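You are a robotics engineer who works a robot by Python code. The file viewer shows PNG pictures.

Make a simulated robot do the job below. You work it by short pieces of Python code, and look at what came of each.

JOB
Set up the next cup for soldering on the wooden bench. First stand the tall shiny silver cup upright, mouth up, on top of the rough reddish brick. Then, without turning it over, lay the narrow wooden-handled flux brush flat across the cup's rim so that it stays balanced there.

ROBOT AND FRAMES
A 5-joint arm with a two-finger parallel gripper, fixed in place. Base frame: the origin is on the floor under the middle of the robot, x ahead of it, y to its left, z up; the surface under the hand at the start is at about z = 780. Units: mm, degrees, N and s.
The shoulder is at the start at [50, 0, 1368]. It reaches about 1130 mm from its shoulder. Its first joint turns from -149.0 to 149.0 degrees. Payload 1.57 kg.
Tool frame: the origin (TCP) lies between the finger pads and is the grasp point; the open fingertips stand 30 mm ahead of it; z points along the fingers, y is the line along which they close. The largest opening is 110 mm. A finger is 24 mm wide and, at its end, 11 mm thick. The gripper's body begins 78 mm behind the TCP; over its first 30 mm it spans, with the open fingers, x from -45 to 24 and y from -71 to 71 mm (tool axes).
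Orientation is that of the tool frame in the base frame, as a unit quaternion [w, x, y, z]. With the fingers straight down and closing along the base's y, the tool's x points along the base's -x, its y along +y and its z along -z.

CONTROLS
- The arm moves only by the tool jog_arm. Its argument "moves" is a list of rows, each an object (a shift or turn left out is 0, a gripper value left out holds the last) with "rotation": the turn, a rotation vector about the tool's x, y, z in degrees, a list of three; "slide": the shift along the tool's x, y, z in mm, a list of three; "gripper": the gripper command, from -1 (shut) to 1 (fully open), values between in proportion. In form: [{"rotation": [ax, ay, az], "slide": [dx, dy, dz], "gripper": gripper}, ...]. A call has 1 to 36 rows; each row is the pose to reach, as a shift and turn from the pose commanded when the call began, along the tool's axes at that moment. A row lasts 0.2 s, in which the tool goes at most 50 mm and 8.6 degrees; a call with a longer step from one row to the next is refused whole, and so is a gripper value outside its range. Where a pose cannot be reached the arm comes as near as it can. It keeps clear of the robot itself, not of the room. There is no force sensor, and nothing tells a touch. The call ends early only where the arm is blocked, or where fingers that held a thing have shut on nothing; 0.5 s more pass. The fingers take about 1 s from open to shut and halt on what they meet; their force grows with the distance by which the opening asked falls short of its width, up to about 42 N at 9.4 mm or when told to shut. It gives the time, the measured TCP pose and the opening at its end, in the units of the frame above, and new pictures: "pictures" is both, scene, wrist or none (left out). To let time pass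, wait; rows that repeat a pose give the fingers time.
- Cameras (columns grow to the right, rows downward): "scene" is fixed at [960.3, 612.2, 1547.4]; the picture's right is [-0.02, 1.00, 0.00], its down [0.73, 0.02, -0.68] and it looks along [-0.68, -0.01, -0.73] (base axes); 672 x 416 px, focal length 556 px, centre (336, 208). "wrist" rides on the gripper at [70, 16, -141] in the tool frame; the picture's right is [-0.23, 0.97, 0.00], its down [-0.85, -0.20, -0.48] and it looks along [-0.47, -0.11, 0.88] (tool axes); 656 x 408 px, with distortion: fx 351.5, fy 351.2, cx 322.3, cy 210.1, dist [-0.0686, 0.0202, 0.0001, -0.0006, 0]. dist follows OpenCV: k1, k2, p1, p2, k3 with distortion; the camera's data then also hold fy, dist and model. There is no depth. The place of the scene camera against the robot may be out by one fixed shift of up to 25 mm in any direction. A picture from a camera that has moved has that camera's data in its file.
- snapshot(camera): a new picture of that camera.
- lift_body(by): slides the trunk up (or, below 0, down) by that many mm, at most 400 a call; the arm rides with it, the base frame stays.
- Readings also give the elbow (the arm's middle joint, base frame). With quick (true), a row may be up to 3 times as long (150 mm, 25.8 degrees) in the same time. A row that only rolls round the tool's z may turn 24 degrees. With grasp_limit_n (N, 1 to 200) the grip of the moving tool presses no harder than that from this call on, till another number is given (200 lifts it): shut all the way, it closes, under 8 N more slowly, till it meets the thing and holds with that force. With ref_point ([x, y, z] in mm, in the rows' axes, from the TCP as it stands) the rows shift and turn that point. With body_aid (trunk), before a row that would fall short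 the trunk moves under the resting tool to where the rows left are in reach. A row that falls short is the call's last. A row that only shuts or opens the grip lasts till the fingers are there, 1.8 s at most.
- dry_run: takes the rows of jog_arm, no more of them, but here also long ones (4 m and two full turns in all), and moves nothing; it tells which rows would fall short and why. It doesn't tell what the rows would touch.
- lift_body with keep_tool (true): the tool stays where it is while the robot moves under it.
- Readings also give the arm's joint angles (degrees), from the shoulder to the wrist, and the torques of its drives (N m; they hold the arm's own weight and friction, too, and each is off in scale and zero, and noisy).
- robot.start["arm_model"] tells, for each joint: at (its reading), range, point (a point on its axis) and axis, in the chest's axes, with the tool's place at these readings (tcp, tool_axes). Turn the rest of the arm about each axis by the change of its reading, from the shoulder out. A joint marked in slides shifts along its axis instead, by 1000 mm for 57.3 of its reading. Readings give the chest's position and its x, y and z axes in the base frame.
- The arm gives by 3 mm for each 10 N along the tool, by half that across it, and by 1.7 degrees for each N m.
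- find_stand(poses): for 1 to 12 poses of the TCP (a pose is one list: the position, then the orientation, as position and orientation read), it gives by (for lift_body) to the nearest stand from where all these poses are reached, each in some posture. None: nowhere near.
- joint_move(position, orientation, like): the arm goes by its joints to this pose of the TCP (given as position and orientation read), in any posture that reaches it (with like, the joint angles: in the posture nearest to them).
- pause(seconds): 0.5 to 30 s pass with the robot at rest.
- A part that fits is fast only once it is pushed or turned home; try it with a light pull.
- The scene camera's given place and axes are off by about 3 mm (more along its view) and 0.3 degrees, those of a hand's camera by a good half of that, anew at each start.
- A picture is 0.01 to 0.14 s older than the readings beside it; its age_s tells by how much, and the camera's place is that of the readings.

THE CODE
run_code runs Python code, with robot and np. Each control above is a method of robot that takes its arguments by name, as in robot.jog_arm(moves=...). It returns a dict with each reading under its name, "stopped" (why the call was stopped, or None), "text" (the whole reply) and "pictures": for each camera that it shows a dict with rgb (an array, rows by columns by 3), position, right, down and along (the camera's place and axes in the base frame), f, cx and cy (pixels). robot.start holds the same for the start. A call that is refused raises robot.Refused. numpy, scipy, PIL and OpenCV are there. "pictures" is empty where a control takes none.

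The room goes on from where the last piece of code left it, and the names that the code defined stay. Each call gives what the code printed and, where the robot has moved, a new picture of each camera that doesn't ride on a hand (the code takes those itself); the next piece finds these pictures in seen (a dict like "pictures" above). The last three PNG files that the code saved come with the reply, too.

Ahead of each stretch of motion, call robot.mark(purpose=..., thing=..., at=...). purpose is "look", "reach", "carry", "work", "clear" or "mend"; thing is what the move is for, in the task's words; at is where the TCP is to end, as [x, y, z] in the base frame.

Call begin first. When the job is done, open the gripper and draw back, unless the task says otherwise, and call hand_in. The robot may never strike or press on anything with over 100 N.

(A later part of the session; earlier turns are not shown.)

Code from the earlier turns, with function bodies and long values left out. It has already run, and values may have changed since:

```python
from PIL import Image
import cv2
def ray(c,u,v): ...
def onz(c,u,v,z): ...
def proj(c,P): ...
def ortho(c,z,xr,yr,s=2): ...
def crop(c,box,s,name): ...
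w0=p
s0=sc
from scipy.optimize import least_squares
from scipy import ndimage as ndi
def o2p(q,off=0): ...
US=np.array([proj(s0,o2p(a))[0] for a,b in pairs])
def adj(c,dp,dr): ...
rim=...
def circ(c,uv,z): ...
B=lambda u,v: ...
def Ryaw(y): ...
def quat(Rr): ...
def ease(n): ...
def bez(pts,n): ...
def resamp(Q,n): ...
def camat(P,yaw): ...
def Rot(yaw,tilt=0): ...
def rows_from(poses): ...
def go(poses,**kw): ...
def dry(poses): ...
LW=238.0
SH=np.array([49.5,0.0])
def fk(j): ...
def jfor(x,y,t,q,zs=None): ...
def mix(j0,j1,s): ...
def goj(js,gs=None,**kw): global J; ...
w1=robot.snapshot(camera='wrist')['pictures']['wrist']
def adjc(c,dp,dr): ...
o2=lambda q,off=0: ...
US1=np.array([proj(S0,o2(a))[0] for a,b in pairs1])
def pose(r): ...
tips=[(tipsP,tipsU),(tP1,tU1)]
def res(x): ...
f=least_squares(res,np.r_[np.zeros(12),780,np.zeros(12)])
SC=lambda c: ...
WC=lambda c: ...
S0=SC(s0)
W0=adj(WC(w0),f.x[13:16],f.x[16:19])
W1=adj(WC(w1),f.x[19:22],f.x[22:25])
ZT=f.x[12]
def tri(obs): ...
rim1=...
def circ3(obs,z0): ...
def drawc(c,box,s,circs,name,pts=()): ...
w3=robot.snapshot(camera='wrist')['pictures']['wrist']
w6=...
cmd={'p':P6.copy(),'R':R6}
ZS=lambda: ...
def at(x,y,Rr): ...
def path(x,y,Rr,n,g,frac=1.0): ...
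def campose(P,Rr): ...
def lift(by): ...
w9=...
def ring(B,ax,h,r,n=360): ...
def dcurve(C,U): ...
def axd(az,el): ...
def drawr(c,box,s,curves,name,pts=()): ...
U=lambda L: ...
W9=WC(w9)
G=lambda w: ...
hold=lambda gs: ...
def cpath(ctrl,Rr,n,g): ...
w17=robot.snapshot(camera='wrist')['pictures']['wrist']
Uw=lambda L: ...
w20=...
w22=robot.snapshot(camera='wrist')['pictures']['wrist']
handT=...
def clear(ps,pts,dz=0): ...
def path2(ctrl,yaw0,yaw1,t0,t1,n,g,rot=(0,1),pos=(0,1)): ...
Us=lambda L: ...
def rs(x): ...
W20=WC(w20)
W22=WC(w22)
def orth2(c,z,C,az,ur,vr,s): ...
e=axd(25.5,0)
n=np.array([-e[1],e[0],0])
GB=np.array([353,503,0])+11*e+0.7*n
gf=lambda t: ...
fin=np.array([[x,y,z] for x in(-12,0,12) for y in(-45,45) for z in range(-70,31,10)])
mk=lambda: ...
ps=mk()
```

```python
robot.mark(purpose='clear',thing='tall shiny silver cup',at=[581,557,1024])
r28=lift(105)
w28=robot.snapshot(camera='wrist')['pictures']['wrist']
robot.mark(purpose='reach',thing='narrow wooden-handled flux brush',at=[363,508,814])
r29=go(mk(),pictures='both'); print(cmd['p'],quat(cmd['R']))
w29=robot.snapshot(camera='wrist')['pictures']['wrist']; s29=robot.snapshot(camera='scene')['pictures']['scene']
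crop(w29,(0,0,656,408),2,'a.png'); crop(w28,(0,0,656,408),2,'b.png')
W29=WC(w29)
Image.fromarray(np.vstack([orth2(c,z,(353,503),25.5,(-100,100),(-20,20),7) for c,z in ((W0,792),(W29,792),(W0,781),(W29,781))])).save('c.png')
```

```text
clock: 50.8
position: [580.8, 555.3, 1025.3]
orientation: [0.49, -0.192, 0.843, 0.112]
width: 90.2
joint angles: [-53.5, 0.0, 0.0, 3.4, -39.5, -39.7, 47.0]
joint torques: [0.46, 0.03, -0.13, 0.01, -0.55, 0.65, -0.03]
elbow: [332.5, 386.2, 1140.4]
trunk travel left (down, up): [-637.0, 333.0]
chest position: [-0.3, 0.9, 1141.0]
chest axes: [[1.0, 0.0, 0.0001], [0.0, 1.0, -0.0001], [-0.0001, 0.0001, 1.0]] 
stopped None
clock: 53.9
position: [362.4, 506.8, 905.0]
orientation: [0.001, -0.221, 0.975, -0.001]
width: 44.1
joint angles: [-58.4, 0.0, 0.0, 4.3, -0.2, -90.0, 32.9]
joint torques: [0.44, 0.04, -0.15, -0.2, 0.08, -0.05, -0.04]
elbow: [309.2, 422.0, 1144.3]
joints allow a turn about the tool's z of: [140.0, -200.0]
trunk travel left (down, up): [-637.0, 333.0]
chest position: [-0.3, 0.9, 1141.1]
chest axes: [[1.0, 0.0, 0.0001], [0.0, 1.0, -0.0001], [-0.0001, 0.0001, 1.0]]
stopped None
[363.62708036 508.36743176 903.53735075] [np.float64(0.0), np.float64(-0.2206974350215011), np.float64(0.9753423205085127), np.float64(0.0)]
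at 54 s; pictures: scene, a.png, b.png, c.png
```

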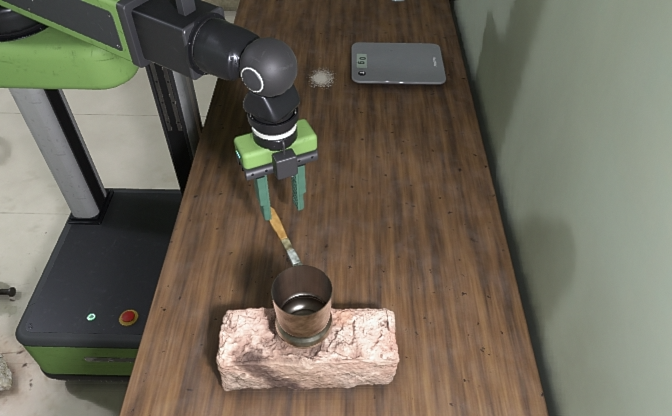

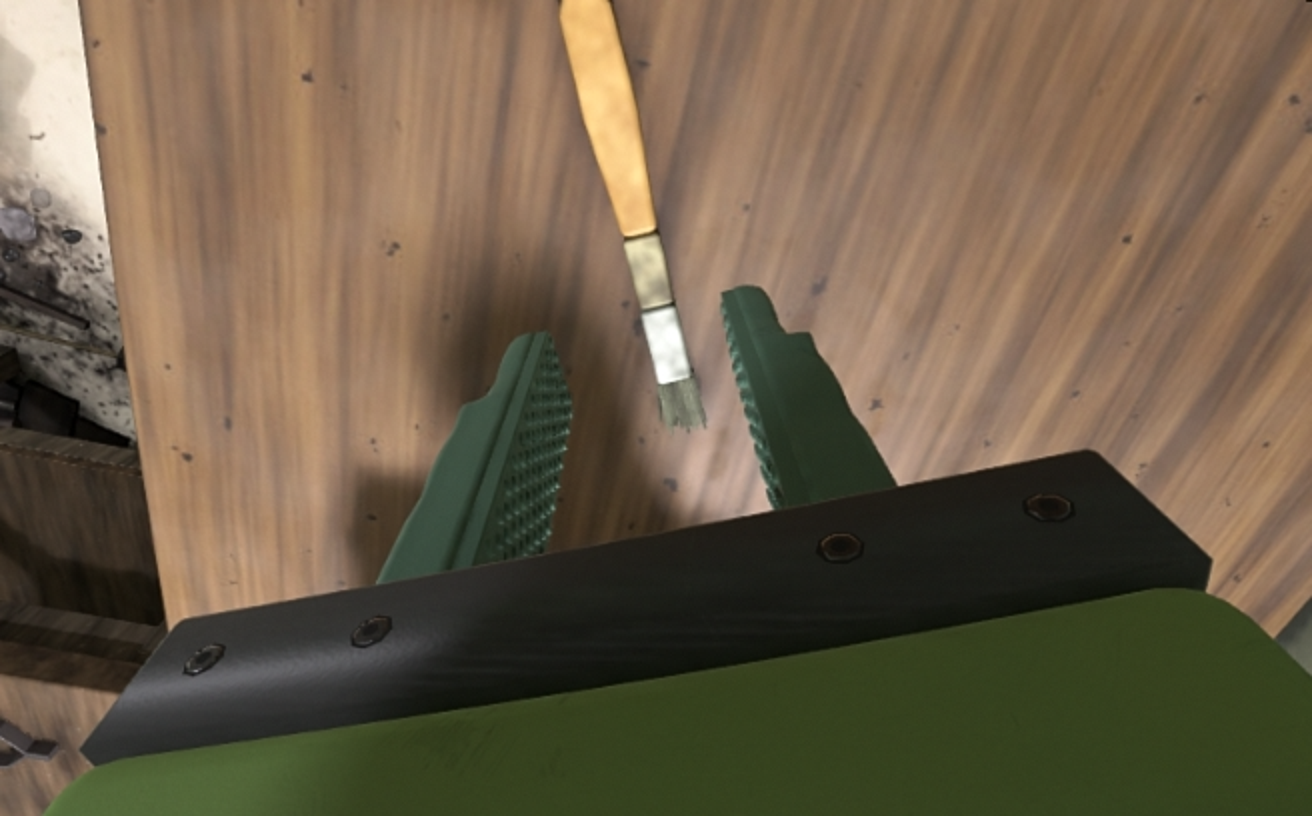

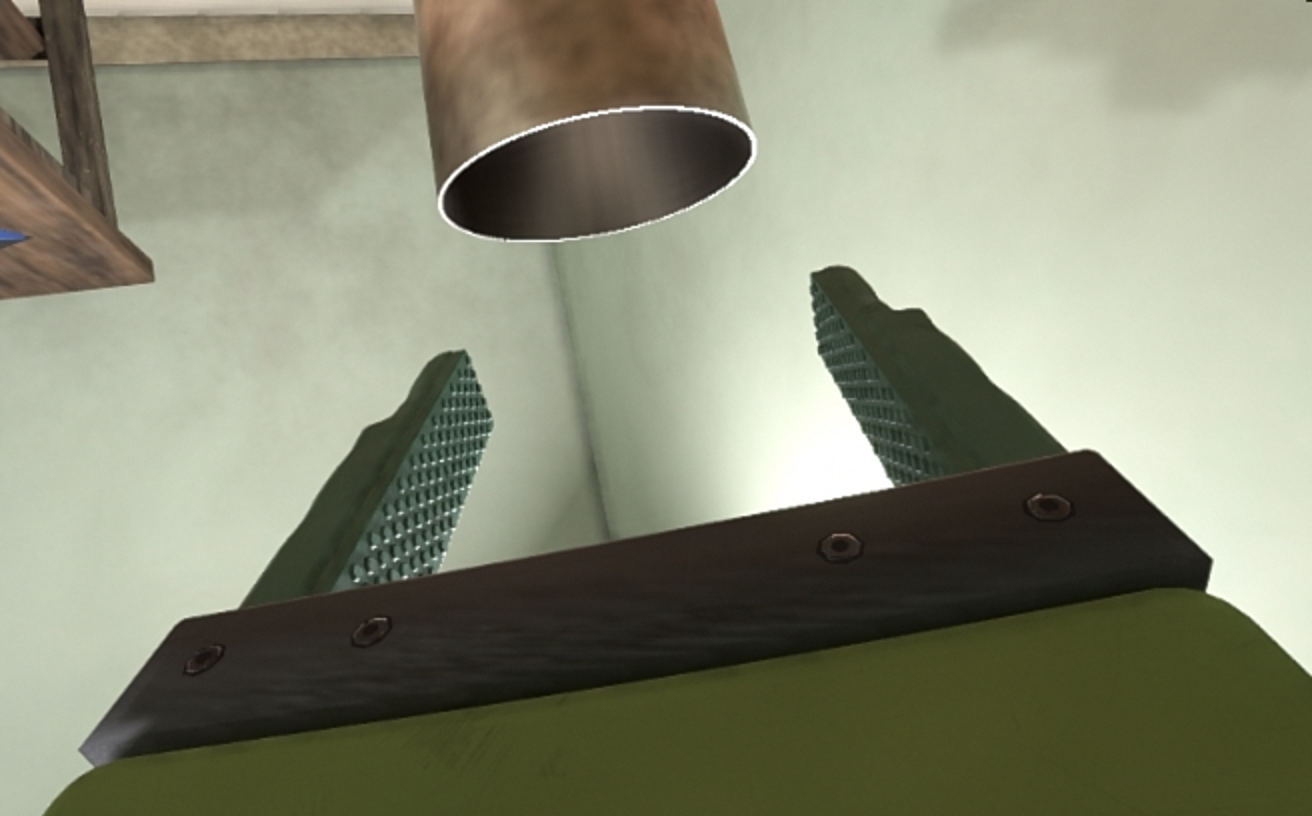

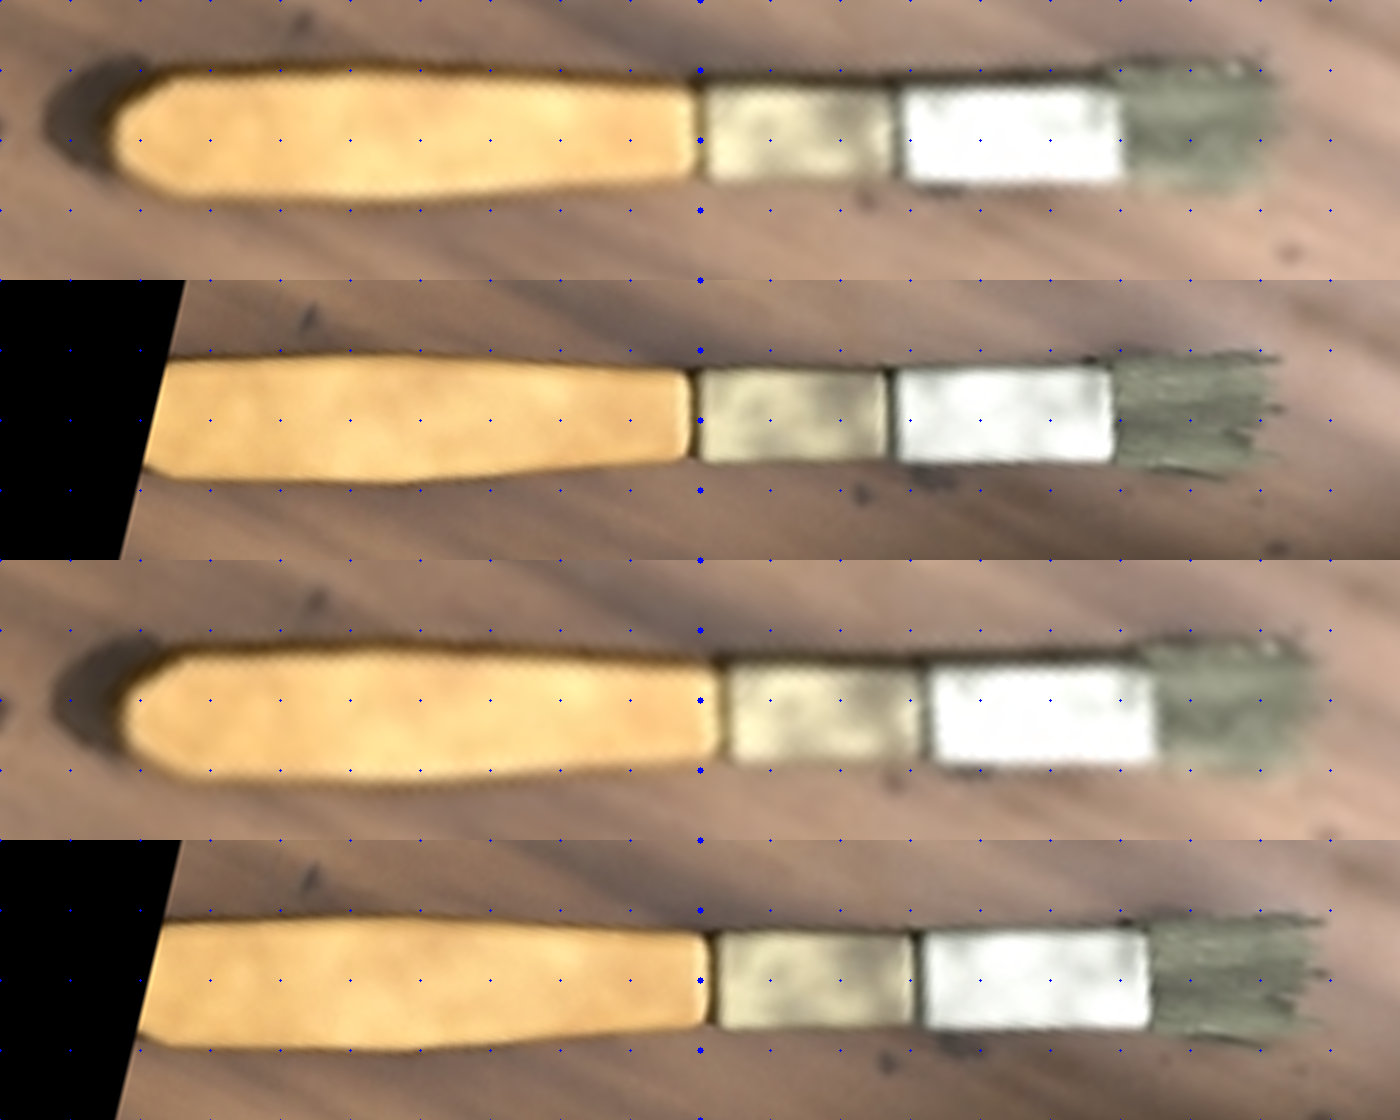

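```python
allv={'s0':(s0,S0),'w0':(w0,W0),'w1':(w1,W1),'w6':(w6,WC(w6)),'w9':(w9,W9),'w17':(w17,WC(w17)),'w20':(w20,W20),'w22':(w22,W22),'w29':(w29,W29),'w3':(w3,WC(w3))}
spots=[onz(S0,u,v,ZT) for u,v in np.vstack([US,US1[1:]])]+[onz(W29,u/2-.5,v/2-.5,ZT) for u,v in [(641,63),(746,207),(625,303),(819,287),(307,77),(393,248),(187,457),(1298,100)]]+[onz(W22,u/2-.5,v/2-.5,ZT) for u,v in [(970,375),(1267,307),(970,134),(1054,91),(1226,74),(392,276)]]
spots=np.array(spots); obs=[]
for k,(raw,c) in allv.items():
    for i,P in enumerate(spots):
        d=P-c['position']
        if d@c['along']/np.linalg.norm(d)<0.66: continue
        uv=proj(c,P)[0]; H,Wd=c['rgb'].shape[:2]
        if not(8<uv[0]<Wd-8 and 8<uv[1]<H-8): continue
        im=ortho(c,ZT,(P[0]-10,P[0]+9.99),(P[1]-10,P[1]+9.99),4).astype(float)
        if (im[...,0]>im[...,1]*1.08).mean()<0.9: continue
        L=np.log(im[...,0]+5); L=L-np.median(L,axis=0,keepdims=True); D=ndi.gaussian_filter(L,5)
        sub=D[24:57,24:57]; a,b=np.unravel_index(sub.argmin(),sub.shape)
        if sub.min()<-0.06 and 0<a<32 and 0<b<32: obs.append((k,i,proj(c,[P[0]-10+(a+24)/4,P[1]-10+(b+24)/4,ZT])[0]))
print({k:sum(o[0]==k for o in obs) for k in allv})
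wk=[k for k in allv if k!='s0']
def cams(x):
    C={'s0':adj(s0,x[:3],x[3:6])}
    for i,k in enumerate(wk): C[k]=adj(adjc(allv[k][0],x[6:9],x[9:12]),x[13+6*i:16+6*i],x[16+6*i:19+6*i])
    return C
no=13+6*len(wk)
def res2(x):
    C=cams(x); X=x[no:].reshape(-1,2); r=[]
    for k in allv:
        ii=[o[1] for o in obs if o[0]==k]
        if ii: r.append(((proj(C[k],np.c_[X[ii],np.full(len(ii),x[12])])-np.array([o[2] for o in obs if o[0]==k]))/0.4).ravel())
    for P,Uu in tips: r.append(((proj(C['s0'],P)-Uu)/0.8).ravel())
    E=x[13:no].reshape(-1,6)
    return np.concatenate(r+[(E[:,:3]/.6).ravel(),(E[:,3:]/.1).ravel(),x[:3]/15,x[3:6]/.3,x[6:9]/2,x[9:12]/.18,[(x[12]-780)/5],((X-spots[:,:2])/20).ravel()])
f2=least_squares(res2,np.r_[f.x[:13],np.zeros(6*len(wk)),spots[:,:2].ravel()],loss='soft_l1')
print(f2.x[:13].round(2),np.sqrt(np.diag(np.linalg.inv(f2.jac.T@f2.jac)))[:13].round(2),f2.fun.std()); print(f2.x[13:no].reshape(-1,6).round(2))
C2=cams(f2.x)
ob=lambda c,u,v,row:proj(c,np.array([353,503,792])+(u/7-100)*e+(20-(v-280*row)/7)*n)[0]
print(tri([(C2['w0'],ob(W0,1123,415,1)),(C2['w20'],ob(W20,1128,692,2)),(C2['w22'],ob(W22,1128,970,3)),(C2['w29'],ob(W29,1113,415,1)),(C2['s0'],ob(S0,1125,137,0))]))
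print(tri([(C2['w0'],ob(W0,707,415,1)),(C2['w20'],ob(W20,720,690,2)),(C2['w29'],ob(W29,699,416,1)),(C2['s0'],ob(S0,712,142,0))]))
SC=lambda c: adj(c,f2.x[:3],f2.x[3:6]); WC=lambda c: adjc(c,f2.x[6:9],f2.x[9:12])
crop(w28,(205,35,395,135),7,'a.png'); crop(s29,(255,250,350,360),10,'b.png')
```

```text
{'s0': 31, 'w0': 28, 'w1': 11, 'w6': 4, 'w9': 0, 'w17': 5, 'w20': 12, 'w22': 12, 'w29': 16, 'w3': 2}
[  9.64  -6.69  -8.59   0.23  -0.22   0.1   -0.06  -0.82  -0.97   0.04
   0.32   0.04 780.88] [1.71 1.73 1.56 0.1  0.11 0.1  0.77 0.73 0.58 0.09 0.08 0.09 0.69] 0.5697612028750392
[[-0.1   0.21  0.18  0.03  0.    0.  ]
 [ 0.06 -0.07  0.17 -0.02 -0.03  0.02]
 [-0.13 -0.05 -0.08 -0.02  0.02 -0.01]
 [ 0.    0.    0.   -0.   -0.    0.  ]
 [-0.08  0.13 -0.51 -0.02  0.03  0.  ]
 [-0.17 -0.51 -0.14  0.01 -0.02 -0.03]
 [-0.   -0.15 -0.03 -0.03  0.05  0.02]
 [ 0.59  0.29  0.44  0.11 -0.05 -0.02]
 [-0.05  0.1  -0.02  0.01  0.01  0.01]]
(array([407.5, 529.7, 791.7]), [np.float64(0.2), np.float64(0.2), np.float64(0.3), np.float64(0.2), np.float64(0.1)])
(array([354.3, 503.9, 790.9]), [np.float64(0.2), np.float64(0.5), np.float64(0.3), np.float64(0.2)])
at 54 s; pictures: a.png, b.png
```

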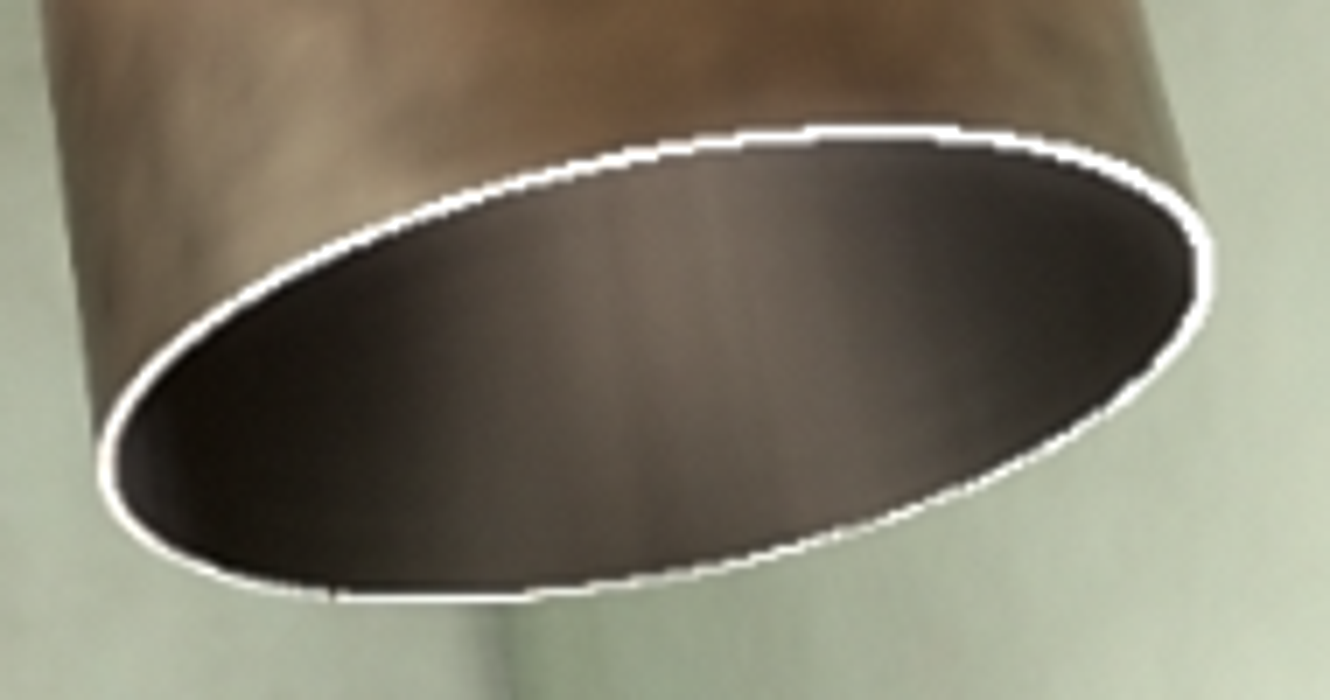

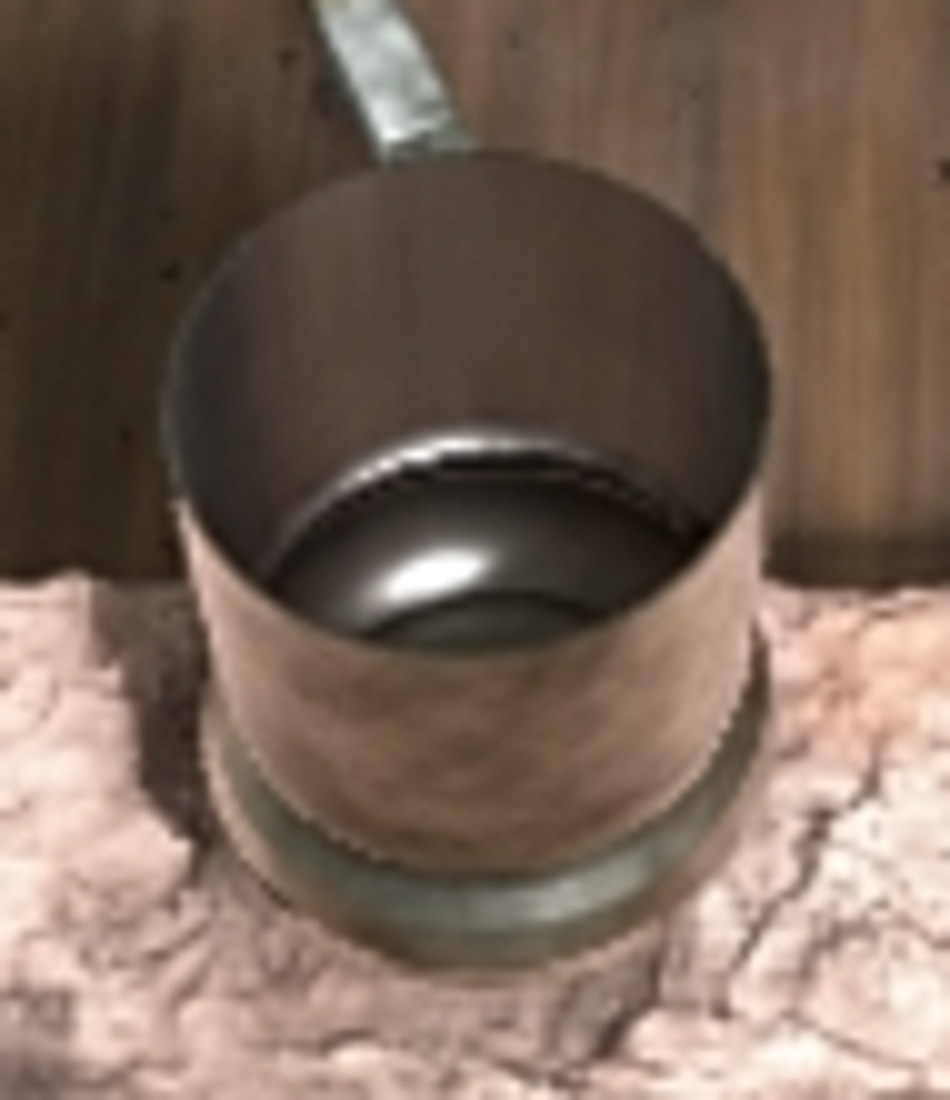

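```python
W28=WC(w28);S29=SC(s29)
r28u=np.array([(107,470),(130,400),(220,315),(340,245),(480,192),(650,153),(830,131),(1000,140),(1130,180),(1195,235),(1203,290),(1150,365),(1030,455),(870,523),(700,570),(520,596),(350,598),(220,577),(135,527)])/7+[205,35]-.5
r29u=np.array([(168,410),(190,310),(260,225),(360,168),(480,150),(600,172),(700,235),(760,320),(772,400),(745,500),(680,580),(580,637),(470,655),(350,638),(250,585),(190,505)])/10+[255,250]-.5
print(circ3([(W28,r28u),(S29,r29u)],972))
g3=least_squares(lambda x:np.concatenate([dcurve(proj(c,ring(x[:3],[x[3],x[4],1],0,x[5])),u) for c,u in ((W28,r28u),(S29,r29u))]),[582,556,972,0,0,37]); print(g3.x.round(2),np.degrees(g3.x[3:5]),g3.fun.std())
print('old rim',circ3([(C2['s0'],rim),(C2['w1'],rim1)],880))
r30=lift(813.0-904.4)
w30=robot.snapshot(camera='wrist')['pictures']['wrist']; s30=robot.snapshot(camera='scene')['pictures']['scene']
crop(w30,(0,0,656,408),2,'a.png'); crop(s30,(240,190,340,290),9,'b.png')
```

```text
(array([582.8, 556.5, 972.4,  36.8]), np.float64(0.42))
[582.95 556.39 972.36  -0.     0.    36.68] [-0.04038932  0.24275116] 0.35844690143478025
old rim (array([543.4, 813.6, 884.3,  37. ]), np.float64(0.34))
clock: 55.5
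position: [361.4, 505.7, 812.0]
orientation: [0.0, -0.221, 0.975, -0.001]
width: 44.1
joint angles: [-58.4, 0.0, 0.0, 4.3, 0.0, -90.0, 32.9]
joint torques: [-0.34, 0.06, -0.13, 0.18, 0.01, -0.02, 0.0]
elbow: [311.5, 423.4, 1051.3]
trunk travel left (down, up): [-546.0, 424.0]
chest position: [-1.1, -0.3, 1050.5]
chest axes: [[1.0, 0.0, 0.0002], [0.0, 1.0, 0.0], [-0.0002, 0.0, 1.0]] 
stopped None
at 55 s; pictures: scene, a.png, b.png
```

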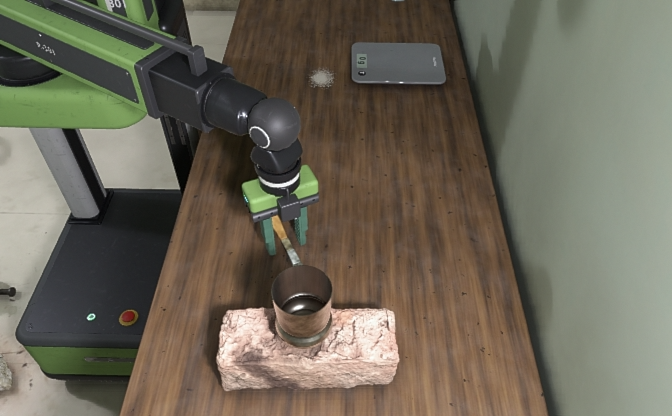

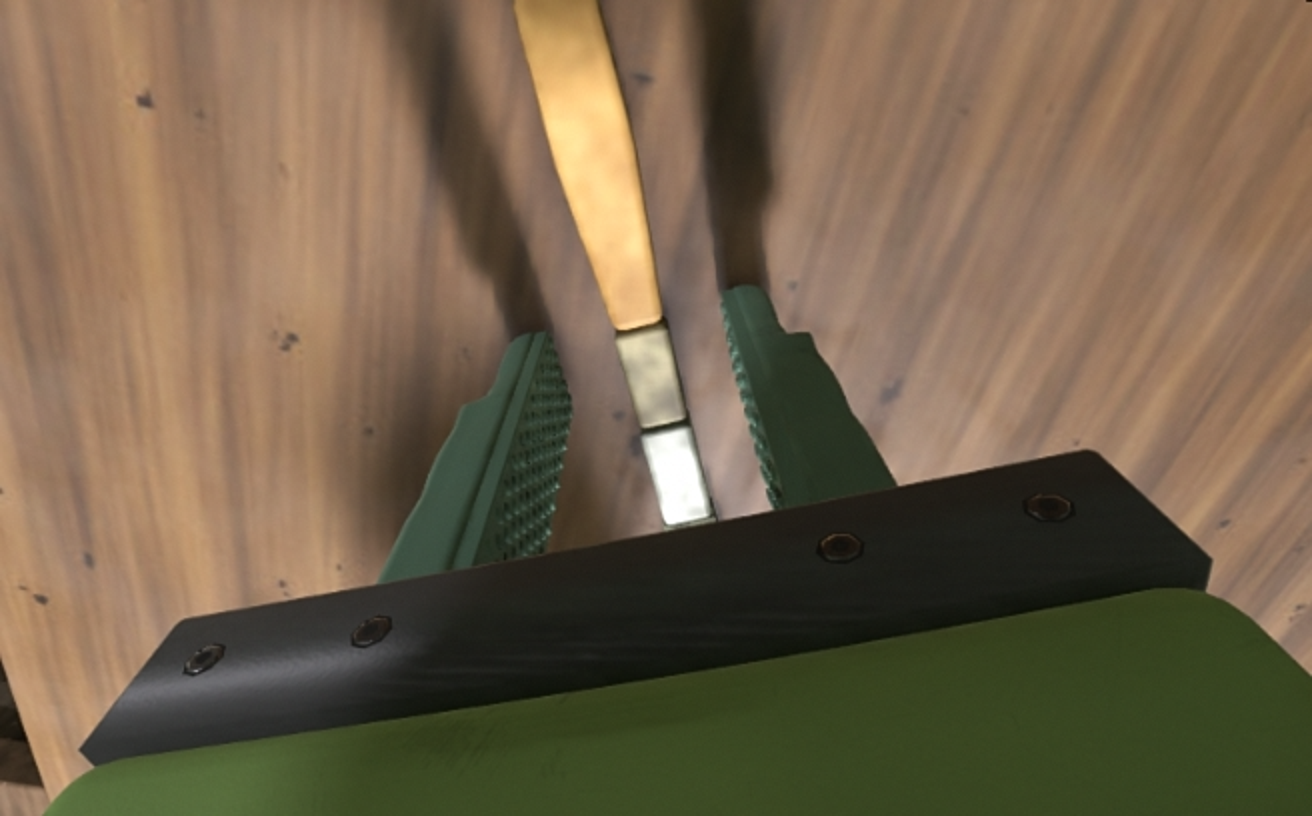

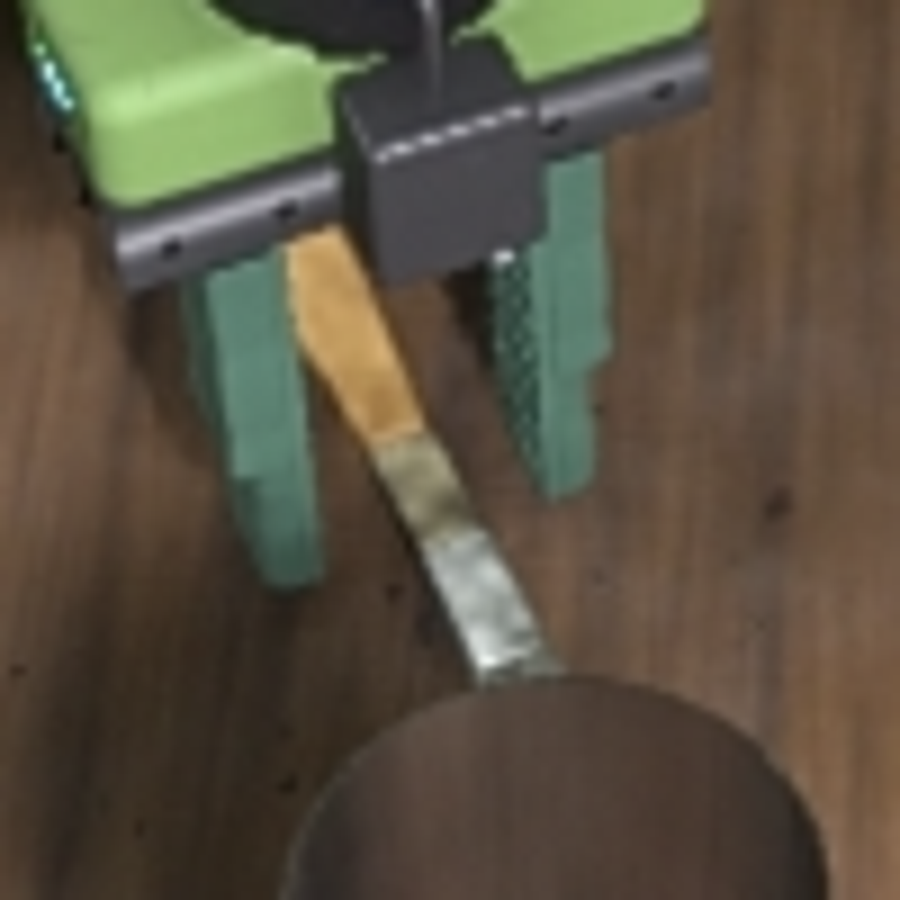

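```python
r31=go(hold([G(30),G(20),G(13),-1]),pictures='both')
w31=robot.snapshot(camera='wrist')['pictures']['wrist']; s31=robot.snapshot(camera='scene')['pictures']['scene']
crop(w31,(0,0,656,408),2,'a.png'); crop(s31,(240,190,340,290),9,'b.png'); print(cmd['p'],w30['position'],w31['position'])
```

```text
clock: 56.9
position: [361.3, 505.8, 811.9]
orientation: [0.0, -0.221, 0.975, -0.001]
width: 12.6
joint angles: [-58.4, 0.0, 0.0, 4.3, -0.1, -90.0, 32.9]
joint torques: [-0.48, 0.03, -0.14, -0.27, 0.01, -0.01, 0.01]
elbow: [309.4, 420.2, 1049.1]
joints allow a turn about the tool's z of: [140.0, -200.0]
trunk travel left (down, up): [-546.0, 424.0]
chest position: [-1.1, -0.2, 1050.5]
chest axes: [[1.0, 0.0, 0.0002], [0.0, 1.0, -0.0001], [-0.0002, 0.0001, 1.0]]
stopped None
[363.62708036 508.36743176 812.13735075] [292.7 490.8 953.6] [292.5 490.9 953.5]
at 57 s; pictures: scene, a.png, b.png
```

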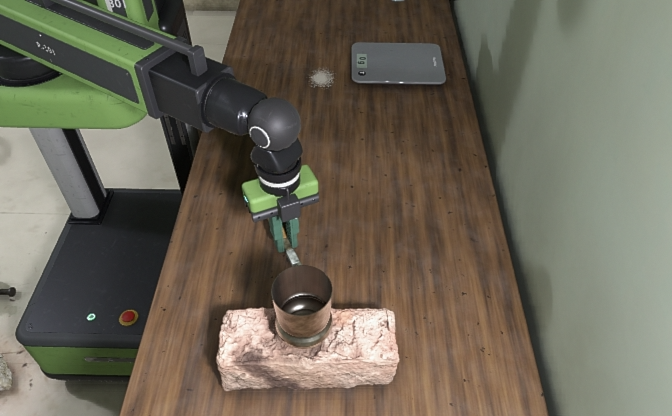

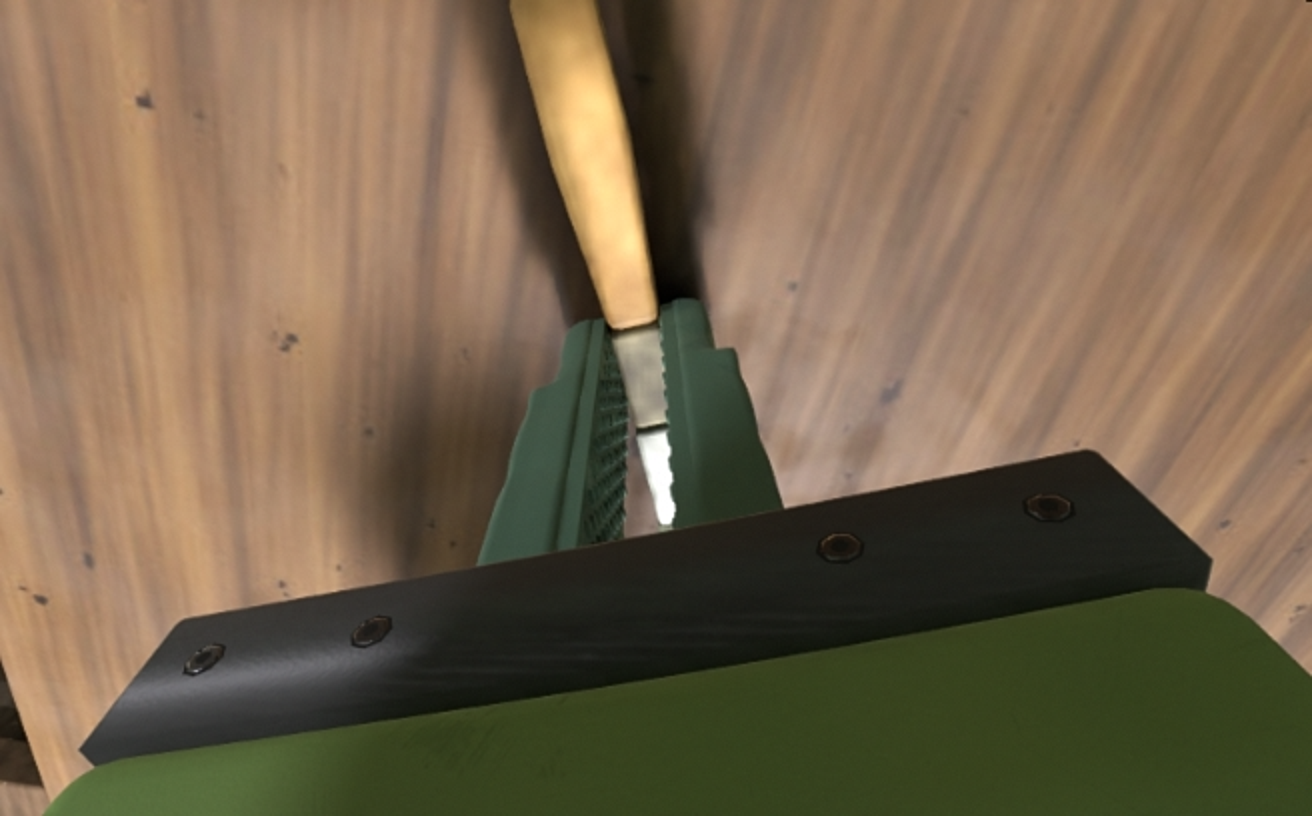

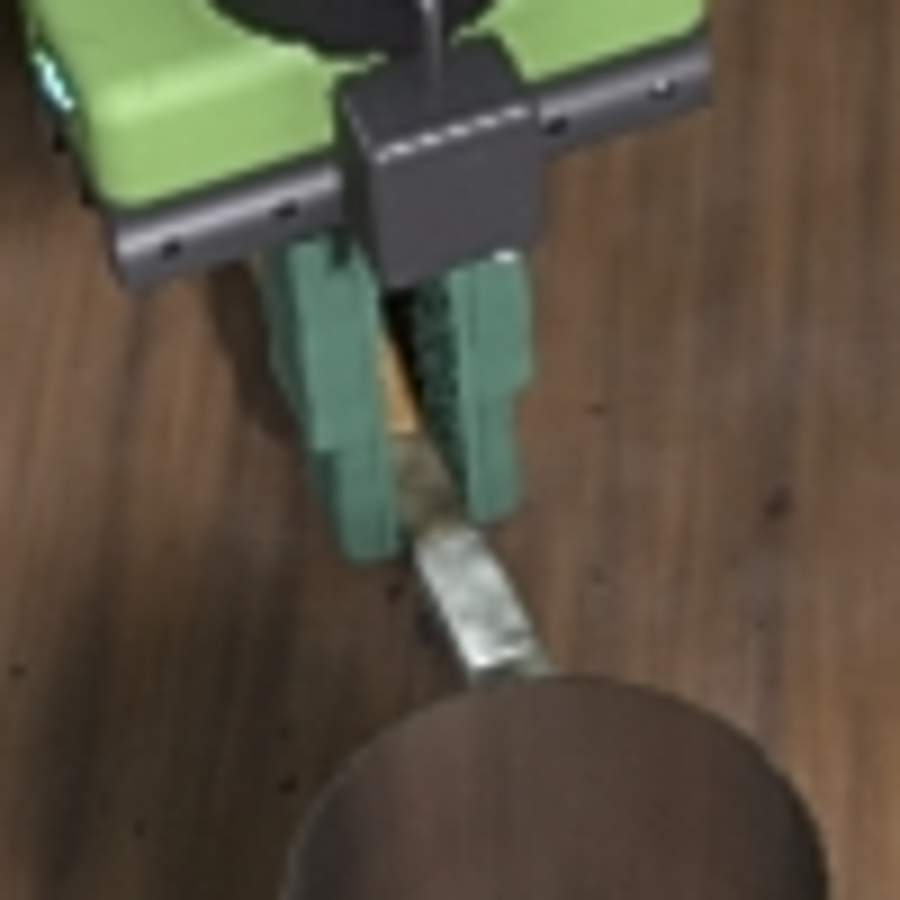

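```python
robot.mark(purpose='carry',thing='narrow wooden-handled flux brush',at=[583,556.5,1003])
t=dry(path(584,557,Rot(25.5,0),10,-1)); print(t)
r32=lift(212)
w32=robot.snapshot(camera='wrist')['pictures']['wrist']
if 'every row' in t and r32['width']>10:
    r33=go(path(584,557,Rot(25.5,0),10,-1),pictures='both'); print(cmd['p'])
    w33=robot.snapshot(camera='wrist')['pictures']['wrist']; s33=robot.snapshot(camera='scene')['pictures']['scene']
    RIM=ring([582.9,556.4,972.4],[0,0,1],0,36.7)
    drawr(WC(w33),(0,0,656,408),2,[RIM],'a.png',pts=[[582.9,556.4,972.4]]); drawr(SC(s33),(225,190,385,360),6,[RIM],'b.png')
```

```text
every row is in reach
clock: 59.8
position: [362.7, 507.4, 1025.9]
orientation: [0.0, -0.221, 0.975, -0.001]
width: 12.6
joint angles: [-58.4, 0.0, 0.0, 4.3, 0.0, -90.0, 32.9]
joint torques: [0.02, 0.06, -0.12, 0.13, -0.01, -0.03, -0.01]
elbow: [311.9, 422.2, 1262.6]
trunk travel left (down, up): [-758.0, 212.0]
chest position: [0.0, 0.3, 1264.1]
chest axes: [[1.0, 0.0, 0.0002], [0.0, 1.0, -0.0001], [-0.0002, 0.0001, 1.0]] 
stopped None
clock: 62.4
position: [583.0, 557.3, 1024.7]
orientation: [0.0, -0.221, 0.975, -0.001]
width: 12.6
joint angles: [-46.3, 0.0, 0.0, 14.3, -0.1, -90.0, 20.7]
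joint torques: [0.38, 0.04, -0.12, 0.04, -0.05, 0.06, -0.01]
elbow: [514.2, 485.5, 1262.7]
joints allow a turn about the tool's z of: [150.0, -190.0]
trunk travel left (down, up): [-758.0, 212.0]
chest position: [0.1, 0.3, 1264.2]
chest axes: [[1.0, 0.0, 0.0001], [0.0, 1.0, -0.0001], [-0.0001, 0.0001, 1.0]]
stopped None
[ 584.          557.         1024.13735075]
at 62 s; pictures: scene, a.png, b.png
```

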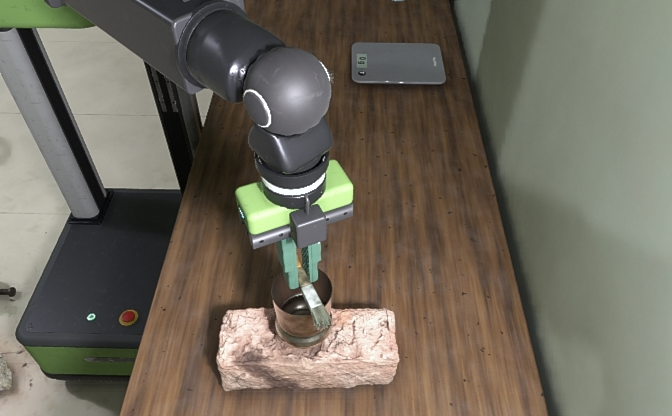

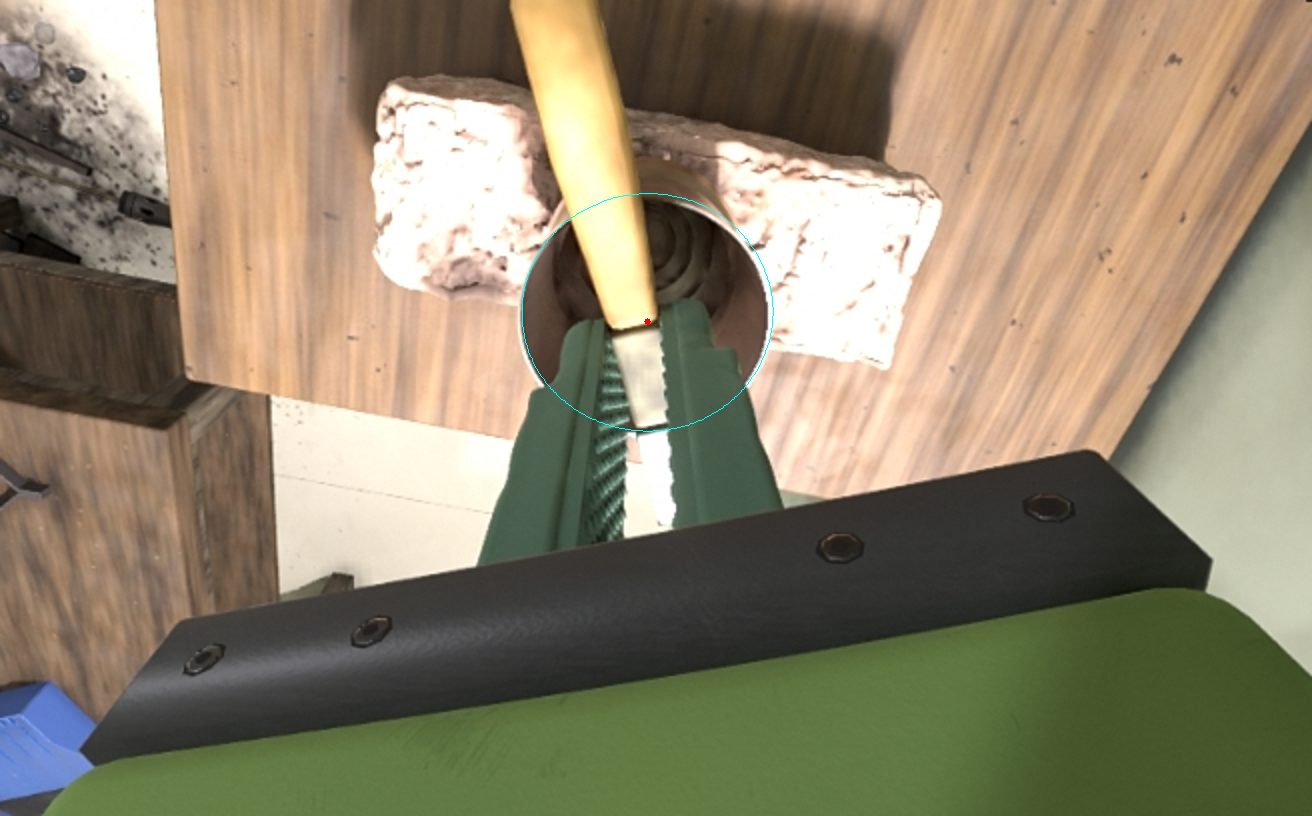

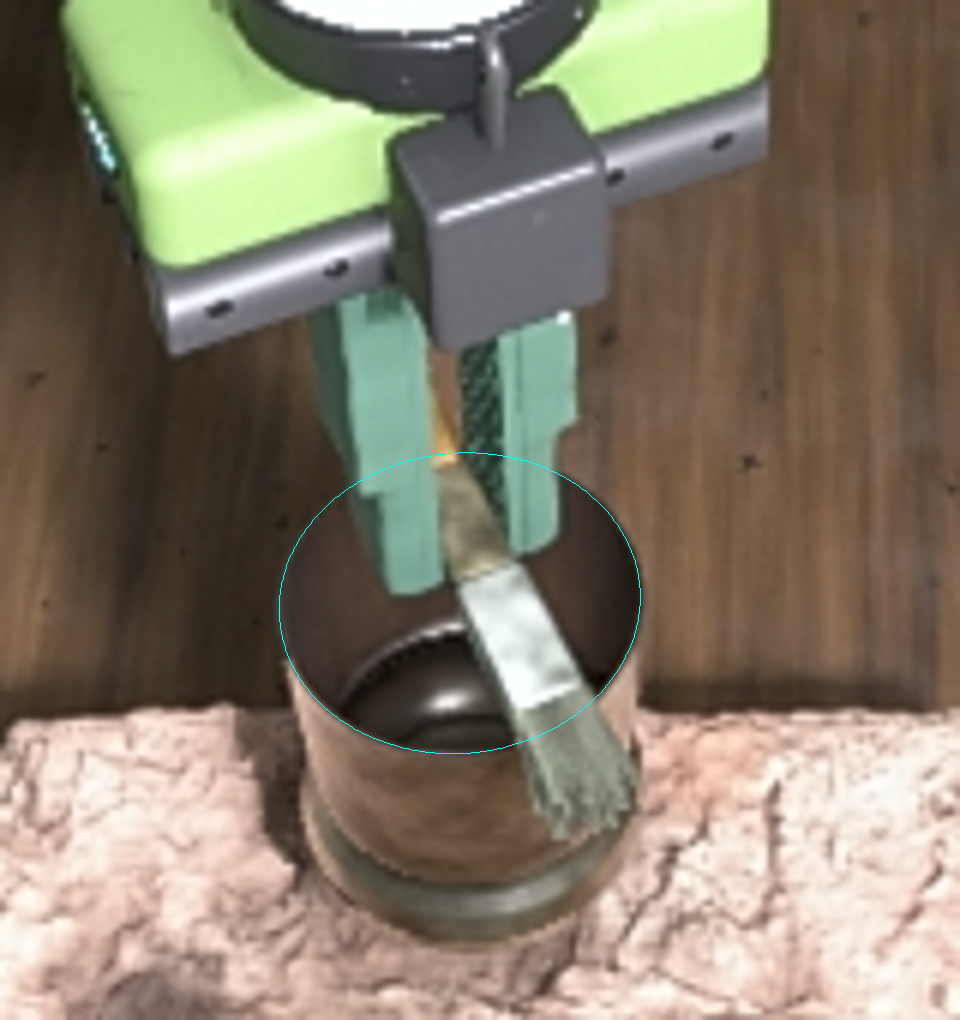

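```python
r34=lift(-21.2)
w34=robot.snapshot(camera='wrist')['pictures']['wrist']; s34=robot.snapshot(camera='scene')['pictures']['scene']
drawr(WC(w34),(220,60,430,270),5,[RIM],'a.png',pts=[[582.9,556.4,972.4]]); drawr(SC(s34),(250,230,360,360),8,[RIM],'b.png'); crop(w34,(220,60,430,270),5,'c.png'); print(w34['position'])
```

```text
clock: 63.3
position: [582.6, 555.9, 1004.2]
orientation: [0.001, -0.221, 0.975, 0.0]
width: 12.6
joint angles: [-46.3, 0.0, 0.0, 14.3, -0.1, -89.8, 20.7]
joint torques: [-0.13, 0.03, -0.14, -1.07, 0.07, -0.27, 0.0]
elbow: [512.3, 483.7, 1240.8]
trunk travel left (down, up): [-737.0, 233.0]
chest position: [-1.3, -0.2, 1242.0]
chest axes: [[1.0, 0.0, 0.0007], [0.0, 1.0, 0.0004], [-0.0007, -0.0004, 1.0]] 
stopped None
[ 513.8  539.6 1145.7]
at 63 s; pictures: scene, a.png, b.png, c.png
```

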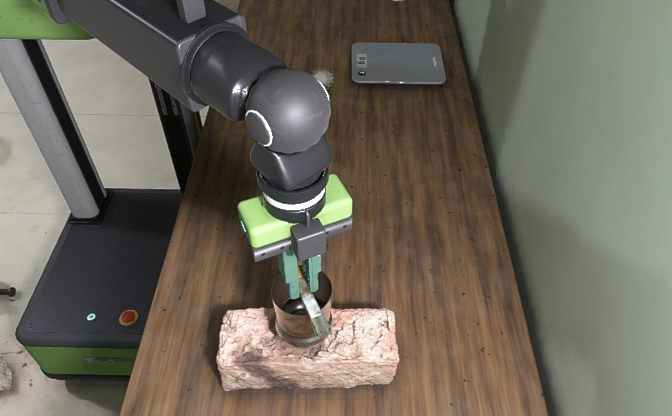

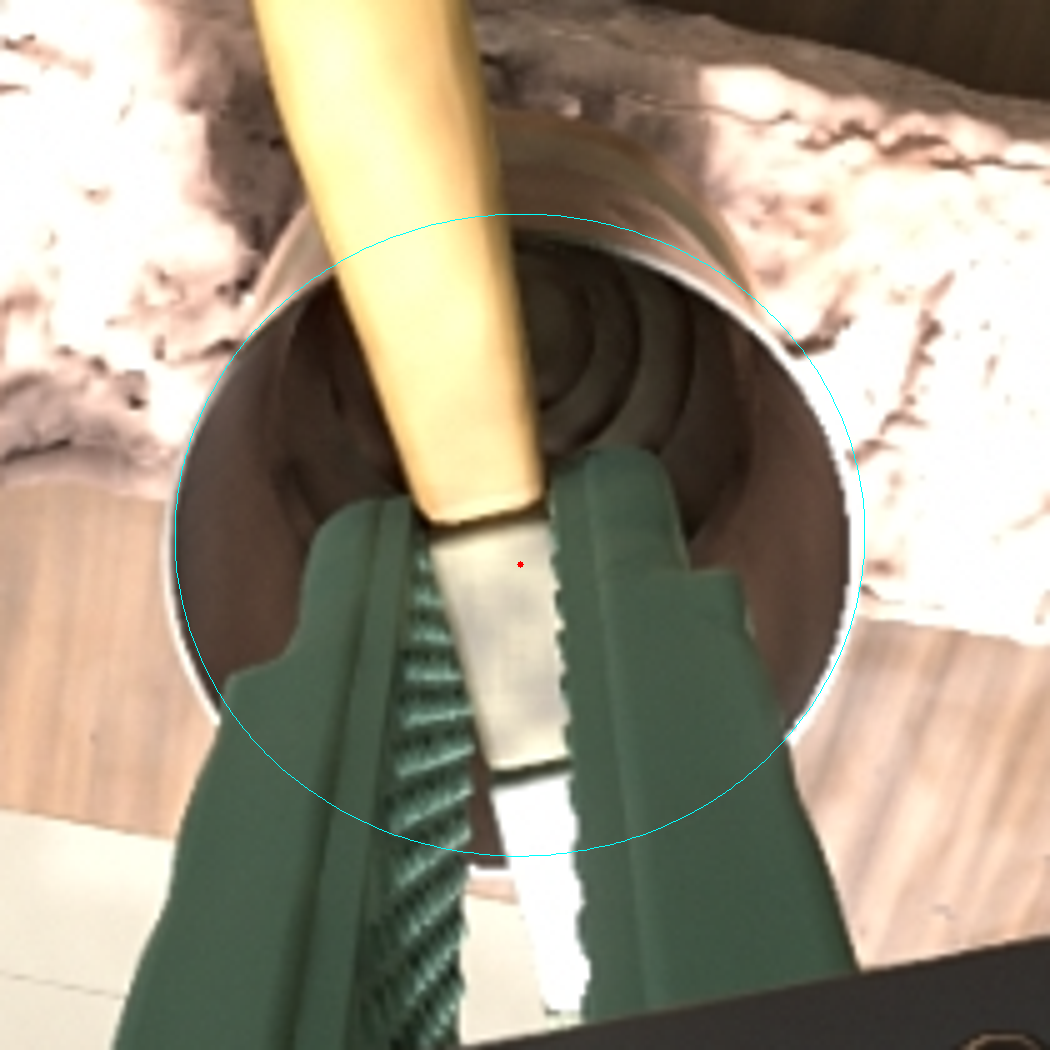

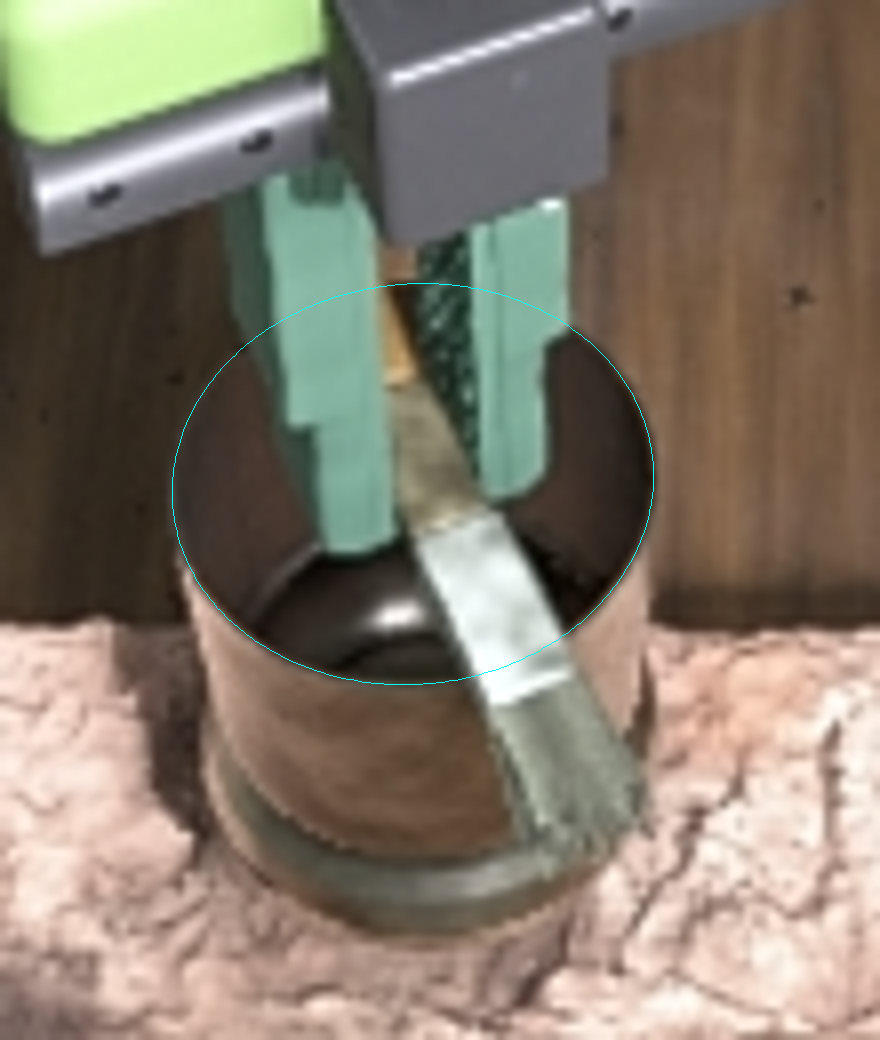

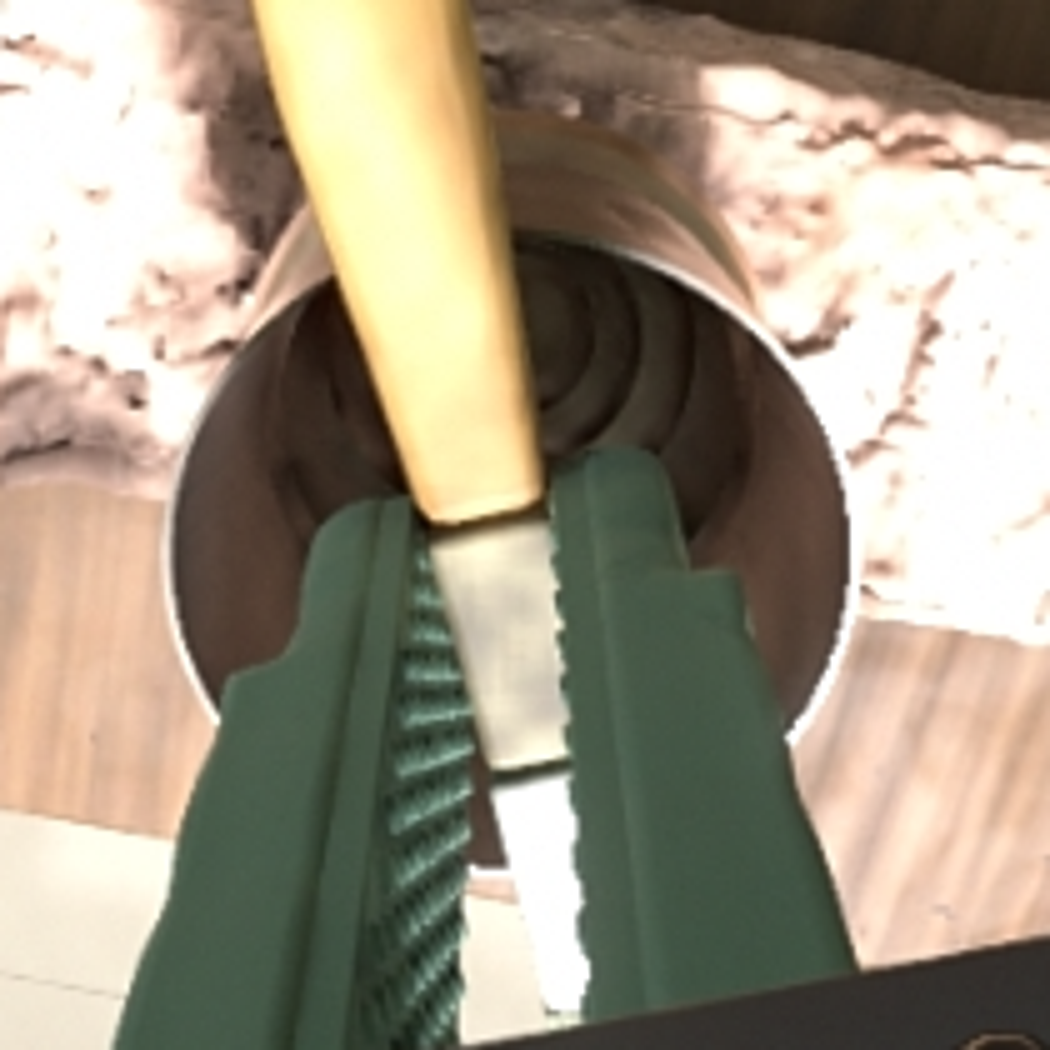

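```python
robot.mark(purpose='clear',thing='narrow wooden-handled flux brush',at=[583,556.5,1104])
r35=go(hold([G(13),G(17),G(23),G(34)]),pictures='both')
w35=robot.snapshot(camera='wrist')['pictures']['wrist']; s35=robot.snapshot(camera='scene')['pictures']['scene']
crop(w35,(0,0,656,408),2,'a.png'); drawr(SC(s35),(250,230,360,360),8,[RIM],'b.png')
```

```text
clock: 64.6
position: [582.7, 555.3, 1002.1]
orientation: [-0.002, -0.221, 0.975, 0.002]
width: 33.8
joint angles: [-46.2, 0.0, 0.0, 14.4, 0.3, -90.1, 20.7]
joint torques: [-0.52, 0.06, -0.12, -0.29, -0.07, 0.06, 0.03]
elbow: [514.9, 485.7, 1242.1]
joints allow a turn about the tool's z of: [150.0, -190.0]
trunk travel left (down, up): [-737.0, 233.0]
chest position: [0.4, 0.1, 1239.9]
chest axes: [[1.0, 0.0, 0.0001], [0.0, 1.0, -0.0001], [-0.0001, 0.0001, 1.0]]
stopped None
at 65 s; pictures: scene, a.png, b.png
```

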